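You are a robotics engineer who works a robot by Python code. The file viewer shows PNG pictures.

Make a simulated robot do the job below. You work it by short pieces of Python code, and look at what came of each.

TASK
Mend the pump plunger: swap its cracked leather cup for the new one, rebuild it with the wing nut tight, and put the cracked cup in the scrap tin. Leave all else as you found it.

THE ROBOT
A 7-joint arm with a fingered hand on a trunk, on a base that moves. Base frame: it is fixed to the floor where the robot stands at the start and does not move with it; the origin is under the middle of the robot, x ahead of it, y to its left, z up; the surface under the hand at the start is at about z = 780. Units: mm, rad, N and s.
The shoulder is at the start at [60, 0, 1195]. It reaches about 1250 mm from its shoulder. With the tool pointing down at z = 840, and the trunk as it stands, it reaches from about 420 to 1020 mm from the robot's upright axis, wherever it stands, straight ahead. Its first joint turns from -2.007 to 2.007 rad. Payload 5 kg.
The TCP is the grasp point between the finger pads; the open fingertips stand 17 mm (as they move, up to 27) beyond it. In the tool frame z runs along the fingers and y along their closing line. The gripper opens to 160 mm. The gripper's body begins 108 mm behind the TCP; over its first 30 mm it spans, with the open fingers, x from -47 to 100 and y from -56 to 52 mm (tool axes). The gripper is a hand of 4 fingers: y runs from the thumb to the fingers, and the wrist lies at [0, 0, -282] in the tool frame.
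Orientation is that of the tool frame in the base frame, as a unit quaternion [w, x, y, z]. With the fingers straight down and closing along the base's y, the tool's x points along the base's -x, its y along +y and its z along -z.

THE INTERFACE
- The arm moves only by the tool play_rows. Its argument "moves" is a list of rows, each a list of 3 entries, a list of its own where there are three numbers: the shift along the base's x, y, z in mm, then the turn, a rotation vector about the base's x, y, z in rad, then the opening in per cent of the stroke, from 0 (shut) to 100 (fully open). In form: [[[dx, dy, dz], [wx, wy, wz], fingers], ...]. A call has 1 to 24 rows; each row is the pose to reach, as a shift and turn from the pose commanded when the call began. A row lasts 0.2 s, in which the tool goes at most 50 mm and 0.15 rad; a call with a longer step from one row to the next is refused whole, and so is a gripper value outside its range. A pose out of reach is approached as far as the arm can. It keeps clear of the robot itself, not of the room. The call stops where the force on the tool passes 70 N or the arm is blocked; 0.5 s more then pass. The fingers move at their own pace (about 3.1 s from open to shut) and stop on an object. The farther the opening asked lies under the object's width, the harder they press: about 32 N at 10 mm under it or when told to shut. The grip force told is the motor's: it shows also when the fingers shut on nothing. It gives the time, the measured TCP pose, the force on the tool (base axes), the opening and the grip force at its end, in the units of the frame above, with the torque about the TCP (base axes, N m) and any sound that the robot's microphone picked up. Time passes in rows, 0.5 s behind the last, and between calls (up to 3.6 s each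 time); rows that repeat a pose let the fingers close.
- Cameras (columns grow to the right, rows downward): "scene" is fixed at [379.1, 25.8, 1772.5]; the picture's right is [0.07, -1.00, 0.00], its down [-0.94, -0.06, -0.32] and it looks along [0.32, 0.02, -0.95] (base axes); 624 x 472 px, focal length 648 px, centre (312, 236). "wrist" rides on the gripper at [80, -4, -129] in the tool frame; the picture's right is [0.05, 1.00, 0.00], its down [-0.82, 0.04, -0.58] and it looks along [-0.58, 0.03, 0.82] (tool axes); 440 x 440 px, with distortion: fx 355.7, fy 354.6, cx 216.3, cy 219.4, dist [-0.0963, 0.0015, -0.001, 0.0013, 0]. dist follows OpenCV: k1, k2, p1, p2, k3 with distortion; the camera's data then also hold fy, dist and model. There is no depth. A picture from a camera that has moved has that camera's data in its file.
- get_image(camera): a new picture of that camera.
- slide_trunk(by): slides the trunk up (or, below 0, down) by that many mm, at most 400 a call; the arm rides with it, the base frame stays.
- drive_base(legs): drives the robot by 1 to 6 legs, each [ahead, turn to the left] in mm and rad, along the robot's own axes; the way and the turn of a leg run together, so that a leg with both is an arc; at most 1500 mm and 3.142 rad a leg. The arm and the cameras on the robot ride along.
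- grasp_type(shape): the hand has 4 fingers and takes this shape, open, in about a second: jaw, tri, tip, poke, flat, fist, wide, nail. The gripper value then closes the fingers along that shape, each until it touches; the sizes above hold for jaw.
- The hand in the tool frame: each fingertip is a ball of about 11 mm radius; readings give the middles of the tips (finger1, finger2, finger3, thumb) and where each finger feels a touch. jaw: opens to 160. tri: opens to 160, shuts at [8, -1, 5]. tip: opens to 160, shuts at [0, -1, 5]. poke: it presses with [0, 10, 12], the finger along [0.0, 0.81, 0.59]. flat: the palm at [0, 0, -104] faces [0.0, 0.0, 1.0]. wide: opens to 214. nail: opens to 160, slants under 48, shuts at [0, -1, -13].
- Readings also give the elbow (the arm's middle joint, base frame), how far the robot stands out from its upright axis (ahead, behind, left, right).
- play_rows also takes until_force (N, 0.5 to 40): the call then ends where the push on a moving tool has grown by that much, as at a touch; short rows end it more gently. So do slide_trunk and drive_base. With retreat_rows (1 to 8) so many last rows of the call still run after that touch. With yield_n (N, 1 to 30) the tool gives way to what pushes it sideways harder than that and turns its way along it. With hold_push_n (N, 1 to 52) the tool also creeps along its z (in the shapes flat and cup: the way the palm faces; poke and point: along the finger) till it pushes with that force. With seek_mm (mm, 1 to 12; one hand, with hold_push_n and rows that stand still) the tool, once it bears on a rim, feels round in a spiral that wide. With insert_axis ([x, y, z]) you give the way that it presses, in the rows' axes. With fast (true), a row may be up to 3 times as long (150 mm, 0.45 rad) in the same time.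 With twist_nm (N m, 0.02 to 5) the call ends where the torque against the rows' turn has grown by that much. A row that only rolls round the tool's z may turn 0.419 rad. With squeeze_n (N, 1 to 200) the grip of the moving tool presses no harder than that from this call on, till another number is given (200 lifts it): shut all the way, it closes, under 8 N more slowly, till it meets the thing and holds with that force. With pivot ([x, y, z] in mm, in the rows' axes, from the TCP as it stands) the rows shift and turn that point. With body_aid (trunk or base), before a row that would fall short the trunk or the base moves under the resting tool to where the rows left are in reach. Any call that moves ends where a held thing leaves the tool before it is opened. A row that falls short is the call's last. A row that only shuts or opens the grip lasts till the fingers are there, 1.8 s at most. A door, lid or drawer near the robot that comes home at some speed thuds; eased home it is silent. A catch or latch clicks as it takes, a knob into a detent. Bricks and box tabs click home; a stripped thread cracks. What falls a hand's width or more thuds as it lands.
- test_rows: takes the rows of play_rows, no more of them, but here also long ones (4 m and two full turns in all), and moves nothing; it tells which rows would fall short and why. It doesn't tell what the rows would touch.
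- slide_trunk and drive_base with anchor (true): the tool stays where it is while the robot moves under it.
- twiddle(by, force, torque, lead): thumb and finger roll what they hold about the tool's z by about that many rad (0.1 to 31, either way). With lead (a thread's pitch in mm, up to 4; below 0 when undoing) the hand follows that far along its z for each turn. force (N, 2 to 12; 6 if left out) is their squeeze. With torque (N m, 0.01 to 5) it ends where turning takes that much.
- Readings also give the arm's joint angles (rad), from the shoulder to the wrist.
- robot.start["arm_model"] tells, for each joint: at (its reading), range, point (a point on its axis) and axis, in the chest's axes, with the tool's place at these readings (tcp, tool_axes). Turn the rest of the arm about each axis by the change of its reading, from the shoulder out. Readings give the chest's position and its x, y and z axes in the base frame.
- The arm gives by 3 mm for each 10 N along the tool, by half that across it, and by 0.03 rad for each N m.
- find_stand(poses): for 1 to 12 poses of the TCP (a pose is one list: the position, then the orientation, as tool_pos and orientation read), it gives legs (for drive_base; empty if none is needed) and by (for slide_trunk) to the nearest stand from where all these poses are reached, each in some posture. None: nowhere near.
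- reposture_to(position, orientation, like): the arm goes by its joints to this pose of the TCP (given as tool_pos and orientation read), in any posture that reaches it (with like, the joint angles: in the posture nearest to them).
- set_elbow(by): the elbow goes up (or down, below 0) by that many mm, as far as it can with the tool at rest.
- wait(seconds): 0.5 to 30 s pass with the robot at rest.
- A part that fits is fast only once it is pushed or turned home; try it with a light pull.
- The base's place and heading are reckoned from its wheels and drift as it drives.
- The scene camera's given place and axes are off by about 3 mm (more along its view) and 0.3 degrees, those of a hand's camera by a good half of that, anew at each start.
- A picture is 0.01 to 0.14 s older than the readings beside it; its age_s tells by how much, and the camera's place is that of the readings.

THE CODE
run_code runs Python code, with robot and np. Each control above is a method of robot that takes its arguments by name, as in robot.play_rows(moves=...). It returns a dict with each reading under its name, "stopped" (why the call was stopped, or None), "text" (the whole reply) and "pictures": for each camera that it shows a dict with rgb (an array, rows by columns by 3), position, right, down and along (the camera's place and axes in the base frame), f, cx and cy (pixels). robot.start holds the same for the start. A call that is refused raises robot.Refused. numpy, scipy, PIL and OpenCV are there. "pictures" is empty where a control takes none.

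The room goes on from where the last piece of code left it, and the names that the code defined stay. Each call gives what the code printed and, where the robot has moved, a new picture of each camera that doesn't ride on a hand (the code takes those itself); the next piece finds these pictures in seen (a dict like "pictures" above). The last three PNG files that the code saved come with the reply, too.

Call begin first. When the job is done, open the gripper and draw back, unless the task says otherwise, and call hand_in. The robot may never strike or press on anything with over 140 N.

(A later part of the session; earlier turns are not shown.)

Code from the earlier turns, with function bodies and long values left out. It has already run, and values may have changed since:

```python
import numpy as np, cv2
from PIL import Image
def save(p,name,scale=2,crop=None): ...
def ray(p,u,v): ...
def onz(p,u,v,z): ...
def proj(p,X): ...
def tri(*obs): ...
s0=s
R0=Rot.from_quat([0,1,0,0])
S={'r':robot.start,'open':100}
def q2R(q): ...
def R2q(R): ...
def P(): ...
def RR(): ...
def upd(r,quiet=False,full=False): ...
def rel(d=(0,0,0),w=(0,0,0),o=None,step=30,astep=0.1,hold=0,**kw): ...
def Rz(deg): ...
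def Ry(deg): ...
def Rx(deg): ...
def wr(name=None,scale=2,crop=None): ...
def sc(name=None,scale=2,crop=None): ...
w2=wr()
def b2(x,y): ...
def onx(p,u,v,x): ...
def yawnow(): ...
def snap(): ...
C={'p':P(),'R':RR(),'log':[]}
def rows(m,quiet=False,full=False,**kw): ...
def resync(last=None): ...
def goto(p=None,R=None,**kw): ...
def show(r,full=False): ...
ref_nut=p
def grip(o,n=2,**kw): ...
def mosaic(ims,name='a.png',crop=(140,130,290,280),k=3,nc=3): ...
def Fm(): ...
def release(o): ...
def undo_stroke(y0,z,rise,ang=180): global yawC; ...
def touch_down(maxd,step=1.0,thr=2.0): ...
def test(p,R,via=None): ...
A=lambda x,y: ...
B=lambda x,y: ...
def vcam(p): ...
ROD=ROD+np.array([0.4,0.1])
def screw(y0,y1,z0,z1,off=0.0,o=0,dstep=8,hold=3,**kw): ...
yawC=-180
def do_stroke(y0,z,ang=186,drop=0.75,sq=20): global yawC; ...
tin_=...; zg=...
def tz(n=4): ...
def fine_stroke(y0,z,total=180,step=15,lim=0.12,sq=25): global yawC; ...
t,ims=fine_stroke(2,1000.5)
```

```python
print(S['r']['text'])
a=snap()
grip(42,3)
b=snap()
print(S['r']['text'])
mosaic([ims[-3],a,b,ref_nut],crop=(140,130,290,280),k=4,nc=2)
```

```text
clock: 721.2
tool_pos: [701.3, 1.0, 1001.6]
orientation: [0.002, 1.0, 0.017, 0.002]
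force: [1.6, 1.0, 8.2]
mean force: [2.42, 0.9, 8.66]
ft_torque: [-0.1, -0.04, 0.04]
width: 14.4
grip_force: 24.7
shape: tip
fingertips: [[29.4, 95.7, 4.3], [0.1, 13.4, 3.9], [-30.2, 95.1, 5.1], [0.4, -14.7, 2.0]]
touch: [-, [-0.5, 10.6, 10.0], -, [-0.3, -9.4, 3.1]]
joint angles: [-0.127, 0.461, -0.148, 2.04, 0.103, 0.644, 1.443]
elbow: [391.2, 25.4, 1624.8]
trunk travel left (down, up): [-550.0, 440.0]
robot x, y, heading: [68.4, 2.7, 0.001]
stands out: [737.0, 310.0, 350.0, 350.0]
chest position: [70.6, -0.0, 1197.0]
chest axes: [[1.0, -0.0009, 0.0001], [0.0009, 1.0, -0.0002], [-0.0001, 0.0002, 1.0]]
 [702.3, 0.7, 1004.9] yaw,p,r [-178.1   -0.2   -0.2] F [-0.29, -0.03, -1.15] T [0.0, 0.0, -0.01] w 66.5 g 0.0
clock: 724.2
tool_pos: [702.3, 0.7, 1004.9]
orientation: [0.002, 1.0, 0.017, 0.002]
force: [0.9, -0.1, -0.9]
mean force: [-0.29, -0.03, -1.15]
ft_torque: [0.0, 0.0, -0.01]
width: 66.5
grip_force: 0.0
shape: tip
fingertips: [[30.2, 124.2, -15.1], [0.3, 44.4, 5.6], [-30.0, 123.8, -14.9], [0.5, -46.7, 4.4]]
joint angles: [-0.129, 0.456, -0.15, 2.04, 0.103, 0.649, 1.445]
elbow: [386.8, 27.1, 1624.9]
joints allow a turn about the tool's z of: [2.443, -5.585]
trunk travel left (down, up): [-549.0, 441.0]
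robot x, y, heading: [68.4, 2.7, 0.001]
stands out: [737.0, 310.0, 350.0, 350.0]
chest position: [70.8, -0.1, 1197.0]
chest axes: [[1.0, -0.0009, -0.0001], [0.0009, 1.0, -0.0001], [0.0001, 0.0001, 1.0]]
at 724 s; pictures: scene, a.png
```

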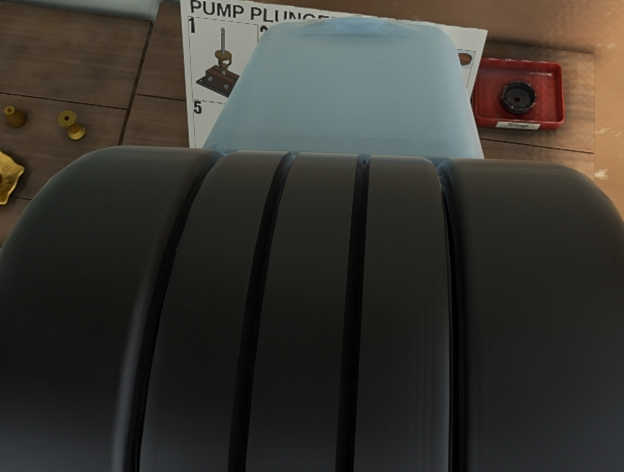

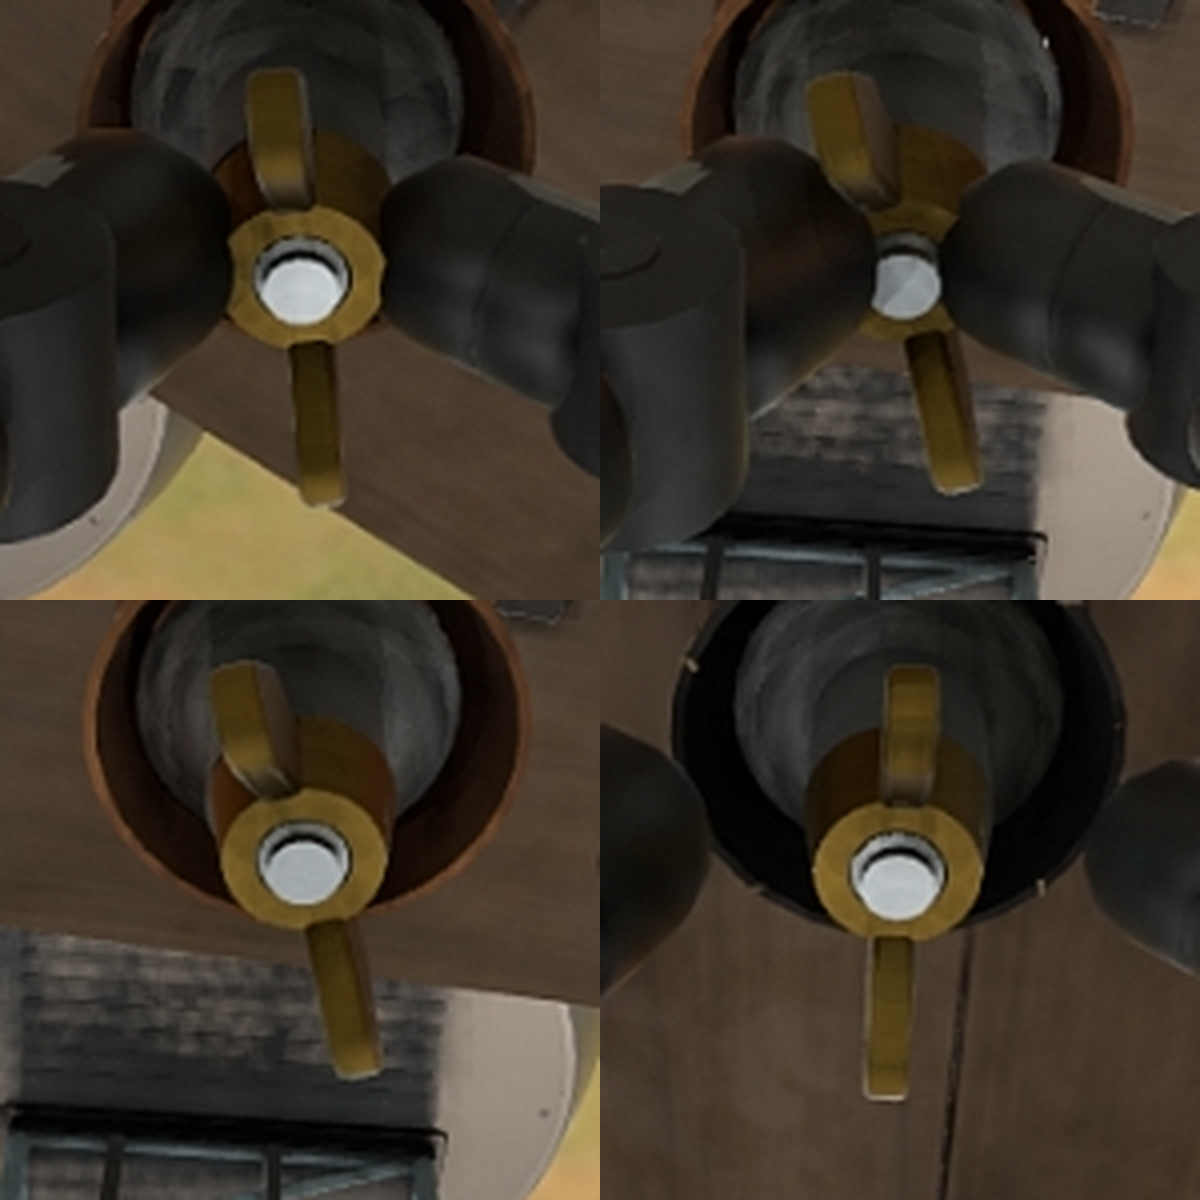

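```python
def fine_stroke(y0,z,total=180,step=15,lim=0.12,sq=20):
    global yawC
    rel(w=[0,0,np.radians(y0-yawC)],o=42,astep=0.14,quiet=True);yawC=y0
    goto([*ROD,z],hold=1,quiet=True)
    grip(16,1,quiet=True);ims=[snap()]
    grip(0,3,squeeze_n=sq,quiet=True)
    for i in range(int(total/step)):
        r=rel([0,0,-1.5*step/360],[0,0,-np.radians(step)],astep=0.07,hold=2,quiet=True);yawC-=step
        t=r['ft_torque'][2];print(yawC,t,Fm(),r['fingertips'][1],r['fingertips'][3],[k for k in r if 'sound' in k or 'hear' in k])
        ims.append(snap())
        if t>lim: return True,ims
    return False,ims
t,ims=fine_stroke(22,998.5,total=150,step=15,lim=0.11)
mosaic([ims[0]]+ims[-5:])
```

```text
7 0.04 [-0.6   0.68  7.34] [0.0, 12.8, 3.3] [-0.6, -15.5, 1.2] []
-8 0.07 [-7.24  1.48 10.92] [0.0, 12.8, 3.3] [-0.6, -15.5, 1.2] []
-23 0.02 [-7.98  1.62  9.02] [0.0, 12.8, 3.3] [-0.6, -15.5, 1.2] []
-38 0.05 [-7.06  4.69 11.08] [0.0, 12.8, 3.3] [-0.6, -15.5, 1.2] []
-53 -0.04 [-5.64  7.03 10.39] [0.0, 12.8, 3.3] [-0.6, -15.5, 1.2] []
-68 -0.09 [-4.31  7.59 11.57] [0.0, 12.8, 3.3] [-0.6, -15.5, 1.2] []
-83 0.21 [-6.95 29.67  5.05] [-0.5, 5.1, 2.0] [0.6, -11.4, 1.5] []
at 745 s; pictures: scene, a.png
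```

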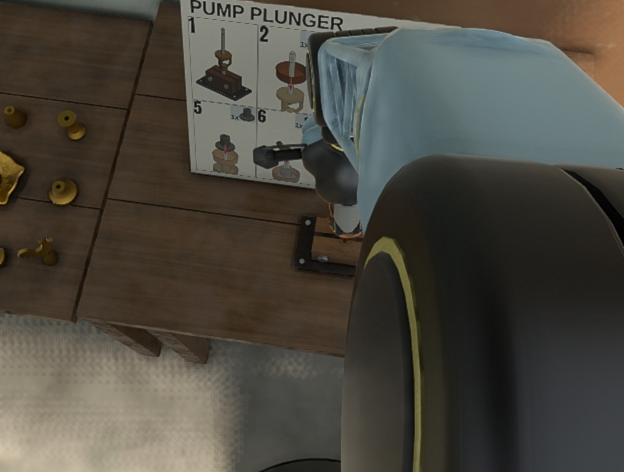

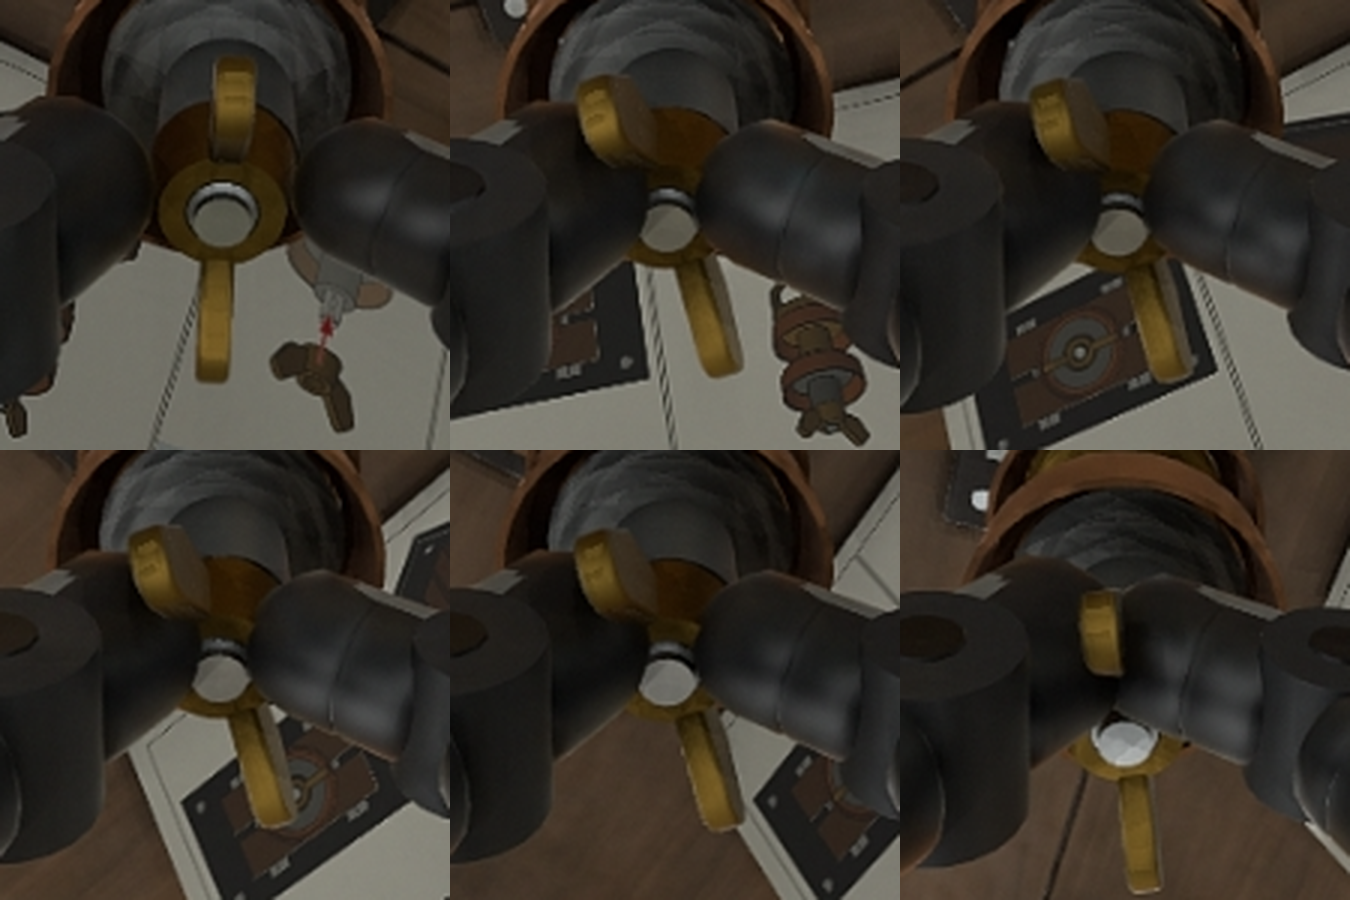

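```python
print(S['r']['text'])
grip(42,3)
upd(robot.wait(seconds=1))
a=snap()
goto([*ROD,1015],step=5,hold=3)
b=snap()
print(S['r']['text'])
mosaic([a,b],crop=(140,110,290,280),k=4,nc=2)
```

```text
clock: 744.6
tool_pos: [698.1, 12.7, 999.3]
orientation: [-0.003, 0.658, 0.753, 0.004]
force: [-4.9, 31.5, 4.2]
mean force: [-6.95, 29.67, 5.05]
ft_torque: [0.23, 0.0, 0.21]
width: 8.8
grip_force: 19.9
shape: tip
fingertips: [[29.5, 100.1, 2.6], [-0.5, 5.1, 2.0], [-30.3, 97.4, 3.9], [0.6, -11.4, 1.5]]
touch: [-, [-3.2, 5.5, 7.4], -, [0.9, -4.5, 1.9]]
joint angles: [0.204, 0.469, 0.264, 2.047, -0.178, 0.646, 0.04]
elbow: [388.6, -43.0, 1618.1]
joints allow a turn about the tool's z of: [4.014, -3.84]
trunk travel left (down, up): [-549.0, 441.0]
robot x, y, heading: [68.4, 2.8, 0.002]
stands out: [743.0, 310.0, 350.0, 350.0]
chest position: [69.8, 1.3, 1194.7]
chest axes: [[1.0, -0.0001, 0.0005], [0.0001, 1.0, -0.002], [-0.0005, 0.002, 1.0]]
 [696.0, 15.0, 1003.0] yaw,p,r [-82.5   0.6   1. ] F [-0.42, 0.2, -0.95] T [0.01, 0.0, 0.01] w 65.9 g 0.0
 [696.0, 15.0, 1003.0] yaw,p,r [-82.5   0.6   1. ] F [-0.09, -0.05, -0.23] T [0.01, 0.0, -0.05] w 65.9 g 0.0
 [698.9, 0.8, 1014.2] yaw,p,r [-82.9  -0.1  -0.1] F [0.04, -0.07, 0.23] T [0.0, 0.0, 0.01] w 65.9 g 0.2
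clock: 750.7
tool_pos: [698.9, 0.8, 1014.2]
orientation: [0.001, 0.662, 0.749, 0.0]
force: [-0.5, -0.2, 0.3]
mean force: [0.04, -0.07, 0.23]
ft_torque: [0.0, 0.0, 0.01]
width: 65.9
grip_force: 0.2
shape: tip
fingertips: [[29.9, 124.7, -15.1], [-0.2, 44.1, 6.8], [-29.5, 123.9, -15.5], [0.1, -45.5, 4.3]]
joint angles: [0.209, 0.447, 0.258, 2.039, -0.176, 0.675, 0.033]
elbow: [383.3, -39.5, 1624.8]
joints allow a turn about the tool's z of: [4.014, -3.84]
trunk travel left (down, up): [-548.0, 442.0]
robot x, y, heading: [68.6, 2.8, -0.001]
stands out: [772.0, 310.0, 350.0, 350.0]
chest position: [70.2, 0.3, 1195.8]
chest axes: [[1.0, -0.0041, 0.0], [0.0041, 1.0, -0.0001], [0.0, 0.0001, 1.0]]
at 751 s; pictures: scene, a.png
```

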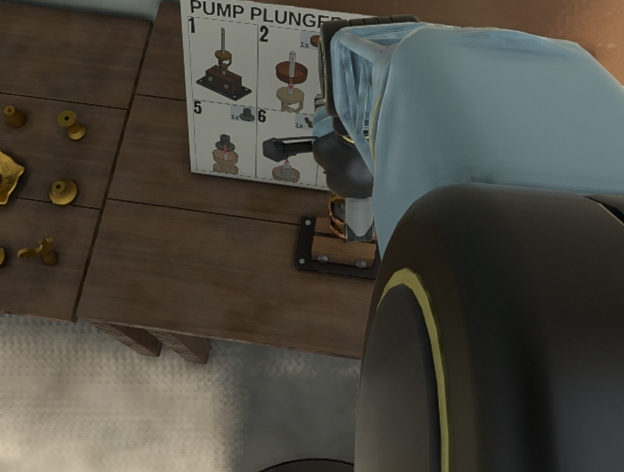

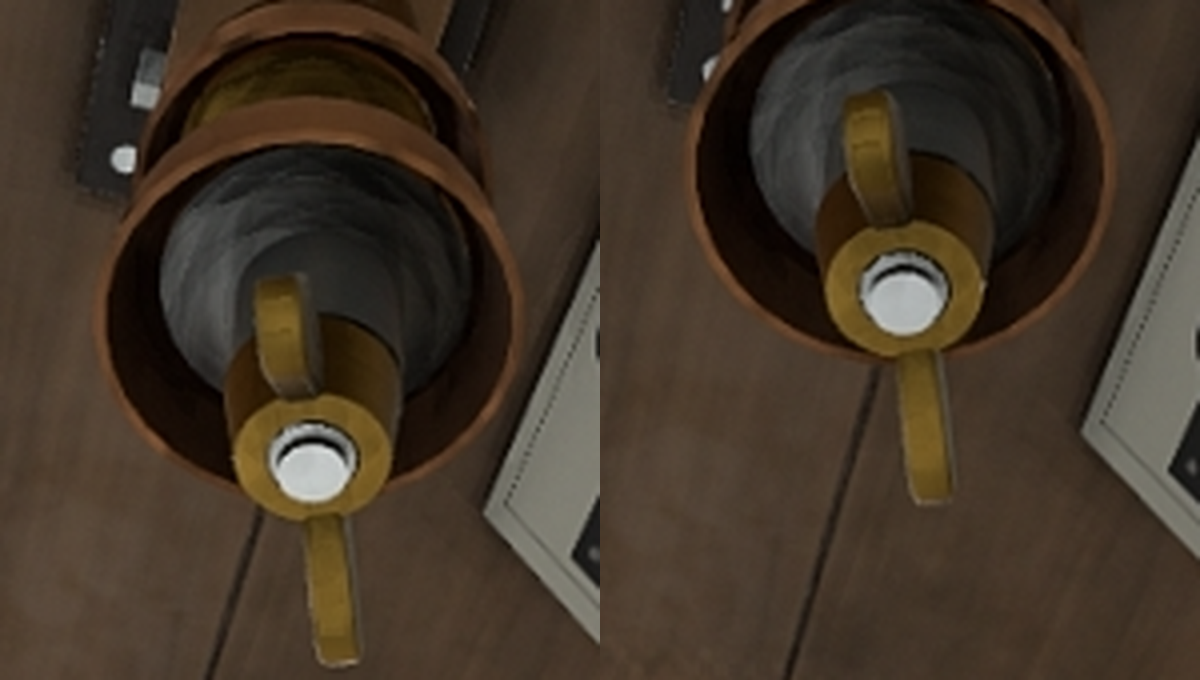

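```python
yawC=-83
goto([*ROD,1015],Rz(-83)*R0,o=17,hold=3,quiet=True)
rows([[[0,0,0],[0,0,0],17]]*2,squeeze_n=32)
goto([*ROD,1005],step=3,hold=2)
rel(w=[0,0,np.radians(-27)],astep=0.07,hold=2);yawC=-110
ims=[snap()];log=[]
def wing_angle(p):
    return None
for i in range(20):
    r=rel(w=[0,0,np.radians(-4)],astep=0.04,hold=2,quiet=True);yawC-=4
    t=np.mean([r['ft_torque'][2],tz(2)])
    print(yawC,round(t,3),Fm(),S['r']['width'],S['r'].get('touch'))
    ims.append(snap())
    if t>0.15 or np.linalg.norm(Fm())>10: break
mosaic([ims[0]]+ims[-5:],crop=(130,120,300,290),k=2.7)
```

```text
[698.9, 0.8, 1014.2] yaw,p,r [-82.9  -0.1  -0.1] F [0.09, -0.21, 0.43] T [-0.01, -0.02, 0.0] w 26.9 g 0.1
 [699.7, 0.3, 1003.7] yaw,p,r [-82.9  -0.1  -0.1] F [0.25, -0.4, 0.09] T [-0.02, 0.02, -0.03] w 26.9 g 0.0
 [699.7, 0.2, 1003.9] yaw,p,r [-110.    0.   -0.] F [-0.4, 0.18, 0.04] T [0.0, -0.02, 0.01] w 26.9 g 0.0
-114 0.005 [-0.22  0.27  0.48] 26.9 None
-118 0.0 [ 0.21 -0.11 -0.08] 26.9 None
-122 -0.008 [ 0.46 -0.04  0.52] 26.9 None
-126 0.02 [ 0.01  0.01 -0.07] 27.1 None
-130 0.058 [-0.99 -0.75  0.45] 27.0 [None, [-7.9, 19.3, 6.1], None, [9.7, -20.2, 4.7]]
-134 0.068 [ 2.19  1.26 -0.02] 27.7 [None, [-8.1, 19.6, 6.3], None, None]
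-138 0.2 [ 3.22  2.7  -0.03] 27.7 [None, [-7.4, 20.8, 6.4], None, [8.2, -23.3, 4.5]]
at 771 s; pictures: scene, a.png
```

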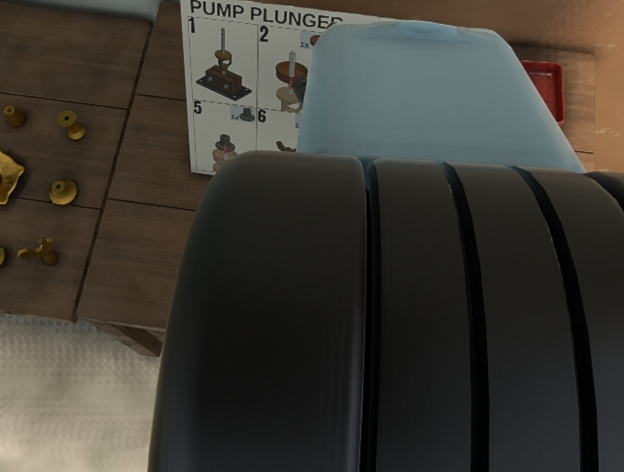

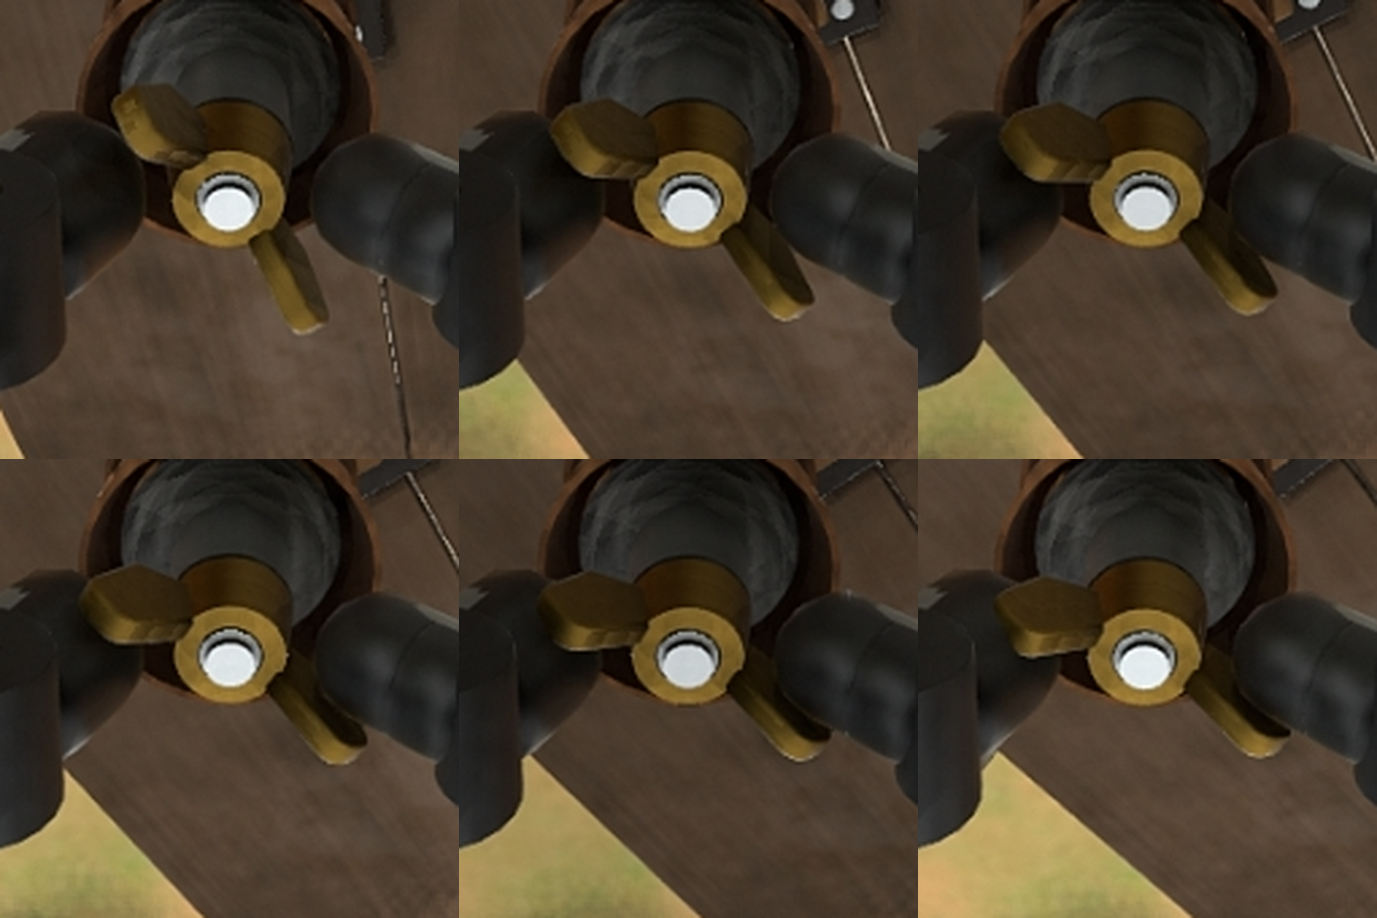

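```python
def wing_ang(p,guess):
    # correlate a gold mask with the projected outline of the two wings
    im=p['rgb'].astype(np.float32)
    k=4;big=cv2.resize(im,None,fx=k,fy=k,interpolation=cv2.INTER_CUBIC)
    r,g,b=big[...,0],big[...,1],big[...,2]
    m=((g-b)/(g+b+8)>0.36)&(g/(r+1)>0.68)
    # axis from the rod's top in this picture
    sub=big[int(165*k):int(225*k),int(195*k):int(235*k)]
    gm=(sub.min(2)>95)&((sub.max(2)-sub.min(2))<28)
    gm=cv2.morphologyEx(gm.astype(np.uint8),cv2.MORPH_OPEN,np.ones((25,25),np.uint8))
    ys,xs=np.nonzero(gm);u=195+(xs.mean()+.5)/k;v=165+(ys.mean()+.5)/k
    c=onz(p,u,v,1002.7)
    prof=np.array([(12,993),(20.3,992.6),(26,1005),(25,1009),(20,1011.6),(12,1004)])
    best=[]
    for a in np.arange(guess-15,guess+15,0.25):
        M=np.zeros(m.shape,np.uint8)
        for s in (0,180):
            pts=[np.r_[c[:2],0]+Rz(a+s).apply([rr,t,z]) for rr,z in prof for t in (-2.5,2.5)]
            uv=proj(p,np.array(pts))*k
            cv2.fillConvexPoly(M,cv2.convexHull(np.round(uv*8).astype(np.int32)),1,shift=3)
        best.append(((m&(M>0)).sum()/M.sum(),a))
    sc_,a=max(best);return round(a,1),round(sc_,2),np.round(c,1)
print('orig',wing_ang(ref_nut,-94))
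for p in ims: print(wing_ang(p,-72))
```

```text
orig (np.float64(-93.2), np.float64(0.65), array([ 698.8,   -2.2, 1002.7]))
(np.float64(-73.8), np.float64(0.41), array([ 7.0060e+02, -7.0000e-01,  1.0027e+03]))
(np.float64(-74.0), np.float64(0.41), array([ 7.0030e+02, -1.0000e-01,  1.0027e+03]))
(np.float64(-73.5), np.float64(0.41), array([ 7.0050e+02, -9.0000e-01,  1.0027e+03]))
(np.float64(-74.2), np.float64(0.42), array([ 7.0000e+02, -8.0000e-01,  1.0027e+03]))
(np.float64(-73.8), np.float64(0.53), array([7.0000e+02, 4.0000e-01, 1.0027e+03]))
(np.float64(-73.0), np.float64(0.58), array([ 701.5,   -1.7, 1002.7]))
(np.float64(-75.0), np.float64(0.52), array([ 7.0050e+02, -9.0000e-01,  1.0027e+03]))
(np.float64(-77.0), np.float64(0.55), array([ 7.0040e+02, -5.0000e-01,  1.0027e+03]))
at 771 s; pictures: none, as the robot has not moved
```

```python
ims2=[ims[-1]]
for i in range(8):
    r=rel(w=[0,0,np.radians(-3)],astep=0.03,hold=2,quiet=True);yawC-=3
    ex=[(k,r[k]) for k in r if k not in robot.start and k not in('mean force','touch') and not k.startswith('joints')]
    t=np.mean([r['ft_torque'][2],tz(2)])
    p=snap();ims2.append(p)
    print(yawC,round(t,3),Fm(),S['r']['width'],S['r'].get('touch'),wing_ang(p,-80)[:2],ex)
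    if t>0.36 or np.linalg.norm(Fm())>12: break
mosaic(ims2[-6:],crop=(130,120,300,290),k=2.7)
```

```text
-141 0.225 [4.89 1.6  0.07] 25.5 [None, [-7.2, 20.8, 5.6], None, [8.3, -22.7, 4.9]] (np.float64(-79.5), np.float64(0.56)) []
-144 0.232 [ 4.43  1.2  -0.1 ] 28.2 [None, [-6.9, 20.0, 5.7], None, [6.9, -21.6, 3.3]] (np.float64(-85.2), np.float64(0.51)) []
-147 0.205 [3.5  1.72 0.61] 26.9 [None, [-6.6, 21.3, 7.8], None, [7.7, -23.1, 4.6]] (np.float64(-85.8), np.float64(0.52)) []
-150 0.277 [3.61 0.85 0.21] 26.8 [None, [-6.9, 20.6, 7.0], None, [7.6, -23.3, 4.2]] (np.float64(-88.2), np.float64(0.44)) []
-153 0.252 [3.37 1.09 1.94] 27.0 [None, [-7.0, 21.4, 7.2], None, [7.8, -23.1, 3.6]] (np.float64(-91.5), np.float64(0.48)) []
-156 0.258 [3.12 0.81 0.3 ] 26.8 [None, [-6.8, 20.6, 6.8], None, [6.9, -24.5, 3.2]] (np.float64(-94.5), np.float64(0.44)) []
-159 0.283 [ 3.28  1.26 -0.2 ] 26.9 [None, [-6.7, 20.6, 7.0], None, [7.1, -23.6, 4.2]] (np.float64(-95.0), np.float64(0.41)) []
-162 0.27 [ 3.53  0.87 -0.26] 26.9 [None, [-7.7, 20.9, 6.7], None, [6.9, -24.3, 3.5]] (np.float64(-95.0), np.float64(0.43)) []
at 787 s; pictures: scene, a.png
```

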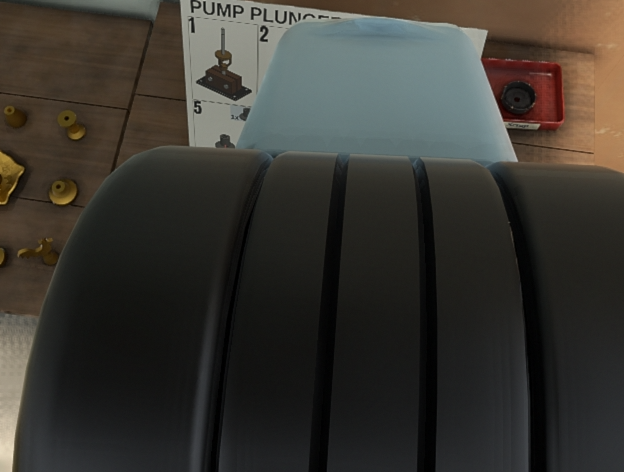

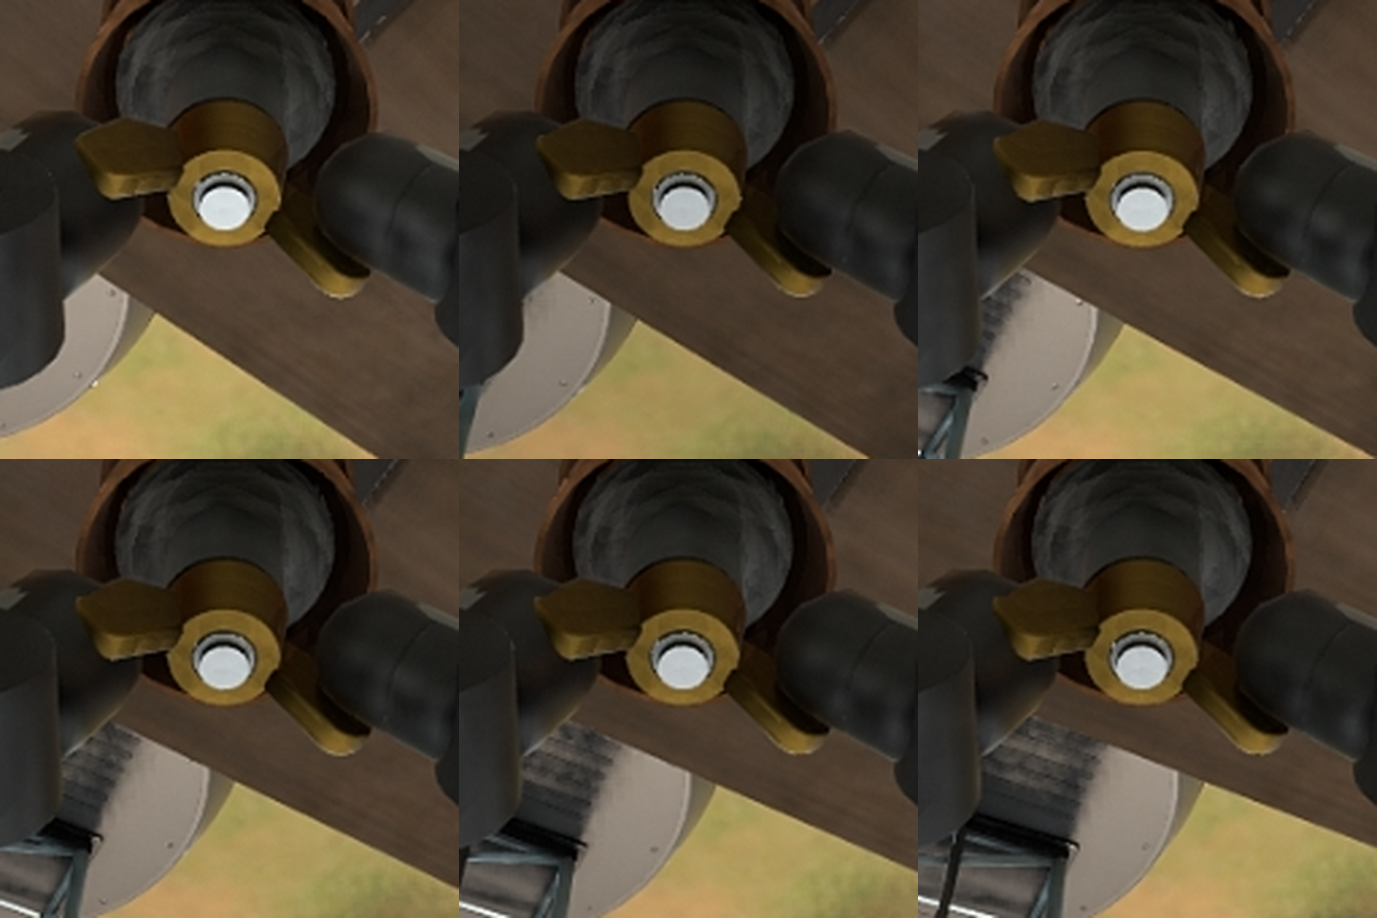

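```python
rel(w=[0,0,np.radians(18)],astep=0.06,hold=2);yawC+=18
grip(14,3)
ims3=[snap()];print(wing_ang(ims3[0],-100))
for i in range(16):
    r=rel(w=[0,0,np.radians(-4)],astep=0.035,hold=2,quiet=True);yawC-=4
    ex=[(k,r[k]) for k in r if k not in robot.start and k not in('mean force','touch') and not k.startswith('joints')]
    t=np.mean([r['ft_torque'][2],tz(2)])
    p=snap();ims3.append(p)
    print(yawC,round(t,3),Fm(),S['r']['width'],S['r'].get('touch'),wing_ang(p,yawC+56)[:2],ex)
    if t>0.48 or np.linalg.norm(Fm())>12 or ex: break
mosaic(ims3[-6:],crop=(130,120,300,290),k=2.7)
```

```text
stopped in row 6: the held thing left the tool; the commanded pose is now the measured one [699.8, -0.9, 1004.6] yaw,p,r [-148.2    0.    -0. ] F [-0.6, -1.0, 0.0] T [-0.02, -0.01, 0.02] w 27.7 g 0.1
      stopped in row 6 the held thing left the tool; the commanded pose is now the measured one
 [700.1, -1.1, 1004.5] yaw,p,r [-148.1    0.    -0. ] F [0.35, 0.0, 0.16] T [0.01, -0.01, 0.1] w 21.5 g 1.6
      touch [None, [-7.6, 13.7, 5.4], None, [9.3, -15.2, 4.4]]
(np.float64(-97.8), np.float64(0.4), array([7.0050e+02, 7.0000e-01, 1.0027e+03]))
-148 0.118 [ 0.07 -0.26  0.11] 23.6 [None, [-6.1, 16.8, 6.0], None, [8.9, -18.2, 4.6]] (np.float64(-98.2), np.float64(0.47)) []
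-152 0.272 [-0.98  0.49  1.21] 22.2 [None, [-6.7, 17.9, 6.5], None, [8.9, -19.1, 3.6]] (np.float64(-99.8), np.float64(0.5)) []
-156 0.33 [-0.44 -0.52  0.15] 22.4 [None, [-7.1, 17.9, 6.3], None, [9.5, -19.2, 3.7]] (np.float64(-103.0), np.float64(0.47)) []
-160 0.335 [-0.84  1.19  0.97] 21.6 [None, [-6.7, 17.8, 6.4], None, [9.8, -18.7, 5.0]] (np.float64(-107.2), np.float64(0.49)) []
-164 0.342 [-0.6   0.15  2.88] 21.6 [None, [-7.4, 19.2, 7.0], None, [8.8, -19.0, 4.8]] (np.float64(-110.8), np.float64(0.51)) []
-168 0.392 [-0.78  0.25  2.85] 21.6 [None, [-6.4, 18.7, 6.6], None, [9.6, -18.7, 4.8]] (np.float64(-115.0), np.float64(0.46)) []
-172 0.375 [ 0.16 -0.6   2.92] 21.9 [None, [-6.9, 18.6, 8.0], None, [8.6, -19.1, 5.2]] (np.float64(-118.8), np.float64(0.44)) []
-176 0.385 [-0.65  1.39  2.61] 22.0 [None, [-7.1, 19.1, 6.8], None, [9.2, -20.3, 5.8]] (np.float64(-122.8), np.float64(0.4)) []
-180 0.64 [-0.7  -0.52  2.88] 22.5 [None, [-7.7, 20.4, 7.9], None, [8.7, -19.9, 4.7]] (np.float64(-124.5), np.float64(0.46)) []
at 808 s; pictures: scene, a.png
```

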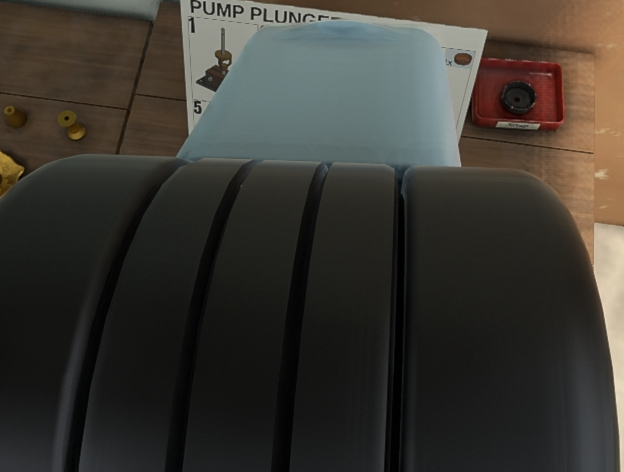

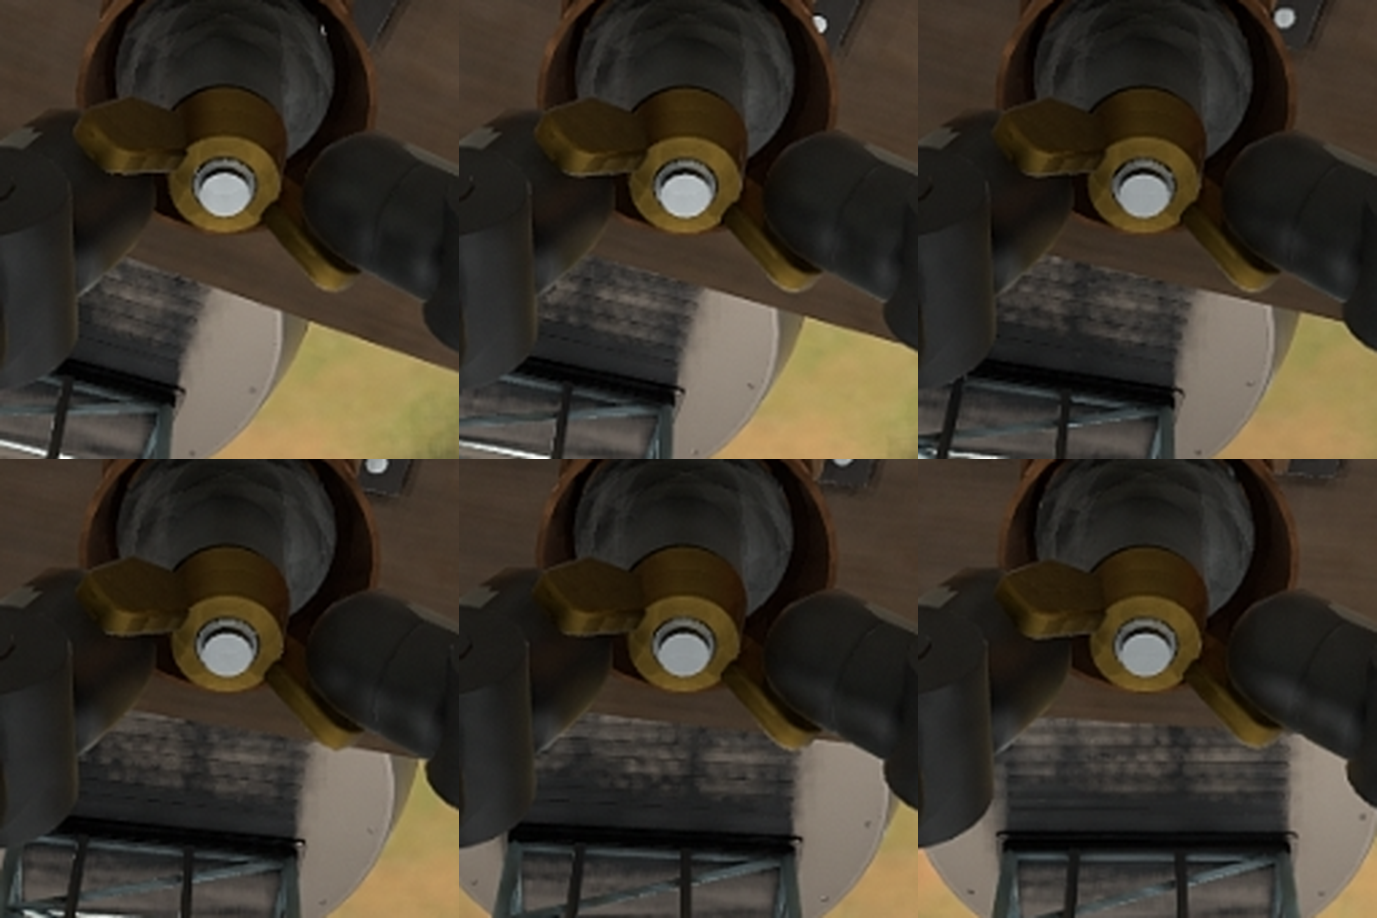

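```python
r=rel(w=[0,0,np.radians(20)],astep=0.05,hold=2)
if r['stopped']: goto(None,Rz(-158)*R0,astep=0.05,hold=2)
grip(30,3)
goto([*ROD,1025],step=5,hold=2)
a=snap();print(wing_ang(a,-124)[:2])
goto([*ROD,1070],step=12,hold=1,quiet=True)
goto(None,Rz(-80)*R0,astep=0.14,quiet=True)
goto(None,R0,astep=0.14,o=100,hold=2)
upd(robot.grasp_type(shape='jaw'))
save(a,'a.png',4,(130,90,300,260))
test([650,-3,990],Ry(-42)*R0)
```

```text
stopped in row 7: the held thing left the tool; the commanded pose is now the measured one [700.0, -0.8, 1007.1] yaw,p,r [-1.684e+02 -1.000e-01 -2.000e-01] F [-0.8, -1.1, -0.2] T [0.03, 0.02, -0.01] w 21.6 g 0.0
      stopped in row 7 the held thing left the tool; the commanded pose is now the measured one
 [700.0, -0.6, 1006.9] yaw,p,r [-157.9   -0.2   -0.3] F [0.54, 0.06, -0.14] T [0.0, 0.0, 0.01] w 21.6 g 0.1
 [700.0, -0.7, 1006.9] yaw,p,r [-158.    -0.2   -0.3] F [0.02, -0.04, 0.12] T [0.02, 0.0, 0.01] w 46.6 g 0.0
 [700.5, -0.8, 1024.6] yaw,p,r [-158.    -0.2   -0.3] F [-0.2, 0.19, -0.19] T [0.0, -0.01, 0.0] w 46.6 g 0.1
(np.float64(-119.8), np.float64(0.31))
 [700.0, -0.7, 1071.3] yaw,p,r [ 0.2 -0.2  0. ] F [-0.04, 0.06, 0.21] T [0.01, 0.0, -0.01] w 159.9 g 0.1
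 [700.0, -0.7, 1071.2] yaw,p,r [ 0.2 -0.2  0. ] F [-0.8, 0.0, -0.2] T [0.02, 0.04, 0.01] w 159.9 g 0.0
would fall short: row 1 (row 1: joint 4 at its end (1 is at the shoulder); short by 13.0 mm and 0.087 rad; the last pose is in reach with the trunk moved by -150.0 mm; with body_aid the robot looks for a place from which the rows are in reach)
fingertips at the last pose, as now bent (base frame): [[632.0, 88.0, 965.0], [654.0, 87.0, 986.0], [678.0, 85.0, 1003.0], [653.0, -97.0, 987.0]]
at 821 s; pictures: scene, a.png
```

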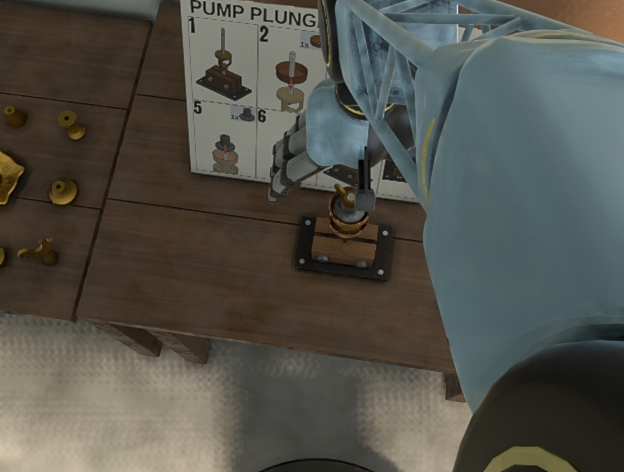

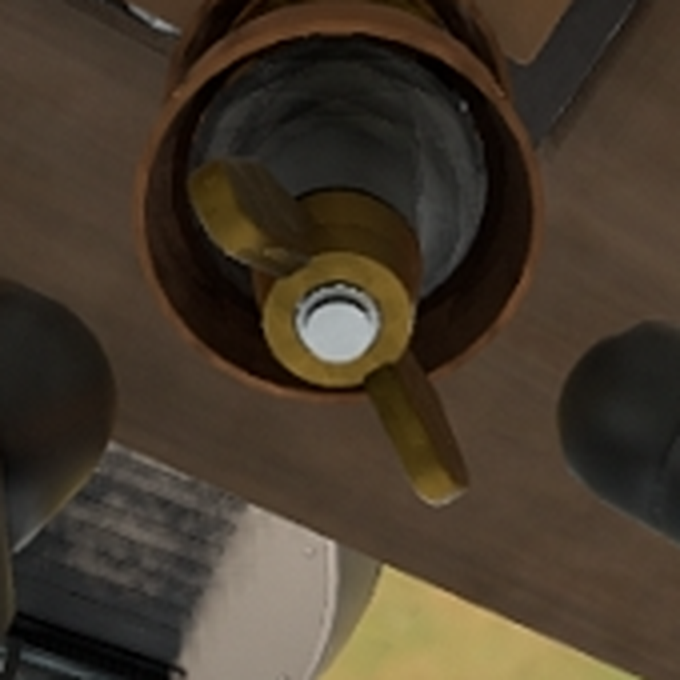

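```python
wa=onz(a,130+212/4,90+180/4,1008);wb=onz(a,130+440/4,90+487/4,1008)
print('nut angle',np.degrees(np.arctan2(*(wb-wa)[[1,0]])))
r=upd(robot.drive_base(legs=[[-70,0]]));print(r['robot x, y, heading'])
C['p']=P();C['R']=RR();C['log']=[]
goto([630,-3,1040],Ry(-25)*R0,step=15)
goto([645,-3,985],Ry(-42)*R0,step=15)
goto([650.6,-3.9,950],Ry(-50)*R0,step=12,hold=2)
w3=snap()
im=np.hstack([w2['rgb'][::-1,::-1][90:350,140:310],w3['rgb'][::-1,::-1][90:350,140:310]])
save(np.ascontiguousarray(im),'a.png',4)
```

```text
nut angle -122.06725152573163
 [628.6, -0.8, 1071.7] yaw,p,r [ 0.2 -0.2  0. ] F [0.8, 0.1, -0.6] T [0.0, -0.01, -0.01] w 159.9 g 0.0
[1.1, -1.6, -0.004]
 [631.4, -2.2, 1040.9] yaw,p,r [ -0.  -24.7   0.3] F [0.0, -1.2, 0.3] T [0.03, -0.02, 0.01] w 159.9 g 0.0
 [646.2, -2.2, 986.9] yaw,p,r [  0.3 -41.9   0.3] F [0.8, -0.6, -0.4] T [0.0, -0.02, 0.07] w 159.9 g 0.0
 [650.9, -3.6, 950.8] yaw,p,r [  0.1 -49.8   0.2] F [0.61, -0.09, 0.34] T [-0.02, 0.02, 0.03] w 159.9 g 0.1
at 828 s; pictures: scene, a.png
```

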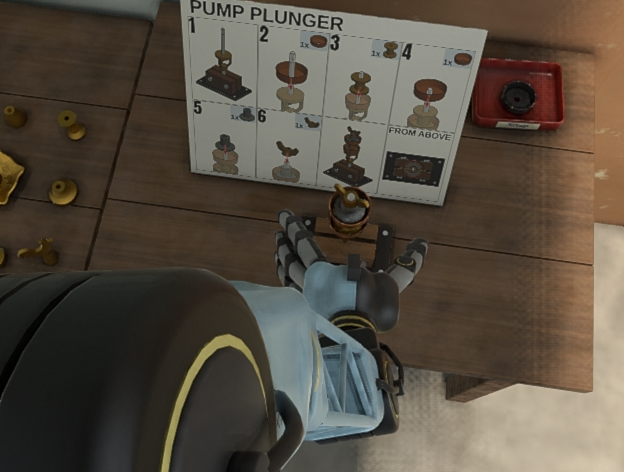

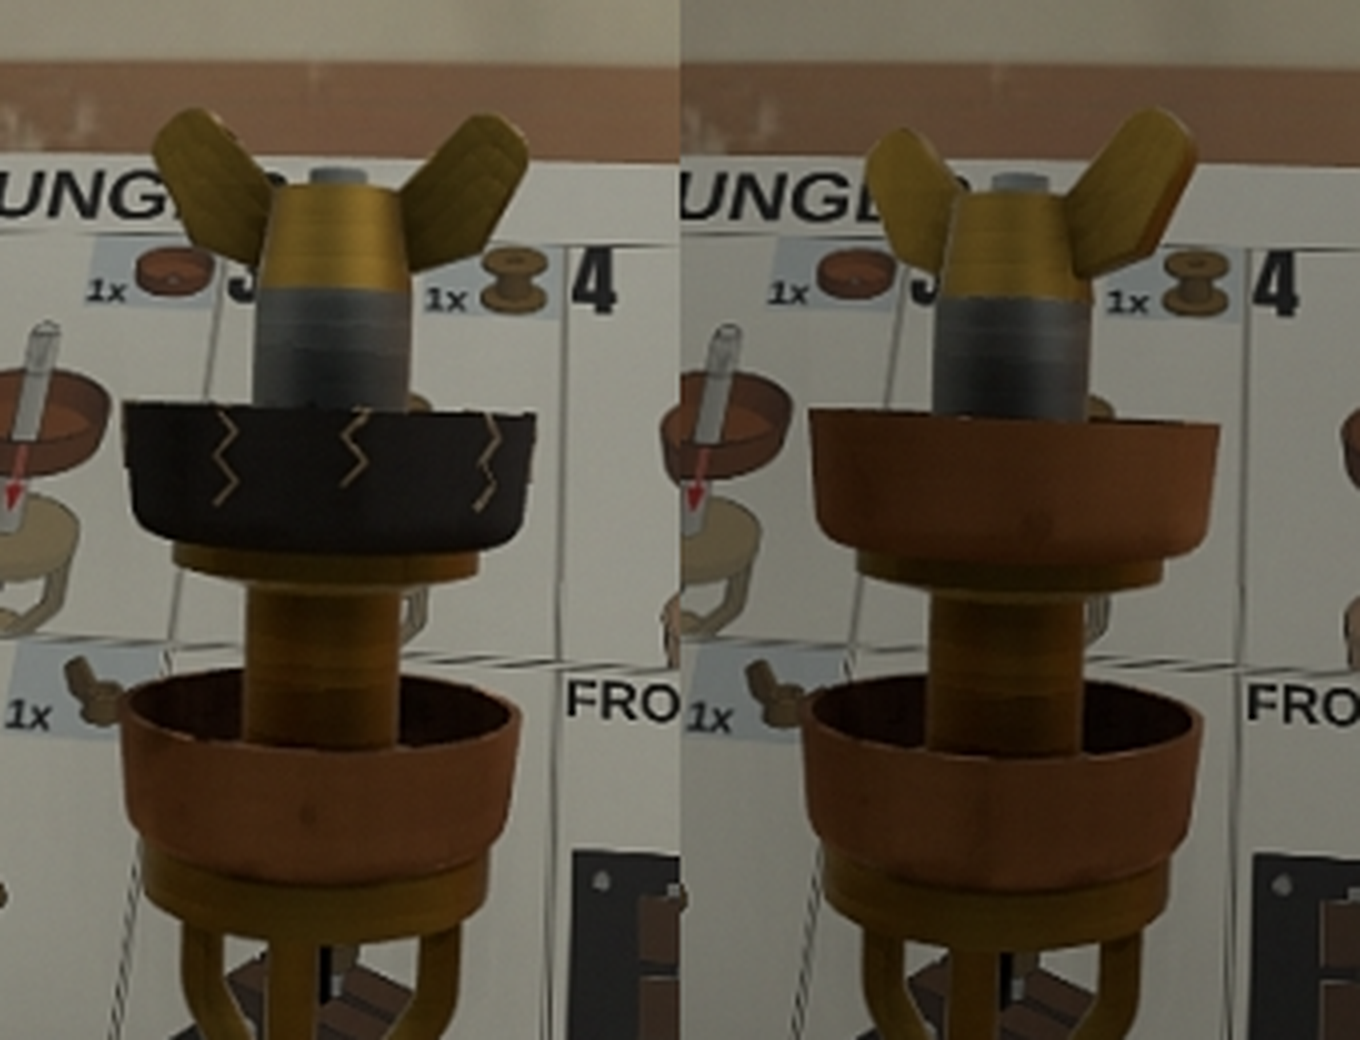

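```python
goto([640,-3,1010],Ry(-40)*R0,step=15,quiet=True)
goto([625,-3,1090],Ry(-15)*R0,step=20,quiet=True)
goto([560,-260,1150],R0,step=25,hold=3)
s3=sc()
Image.fromarray(np.vstack([s0['rgb'][:330],s3['rgb'][:330]])).resize((1248,1320),Image.LANCZOS).save('a.png')
```

```text
[560.4, -259.3, 1151.7] yaw,p,r [-0.   0.1  0.1] F [-0.01, -0.2, 0.31] T [0.0, -0.02, 0.02] w 159.9 g 0.0
at 835 s; pictures: scene, a.png
```

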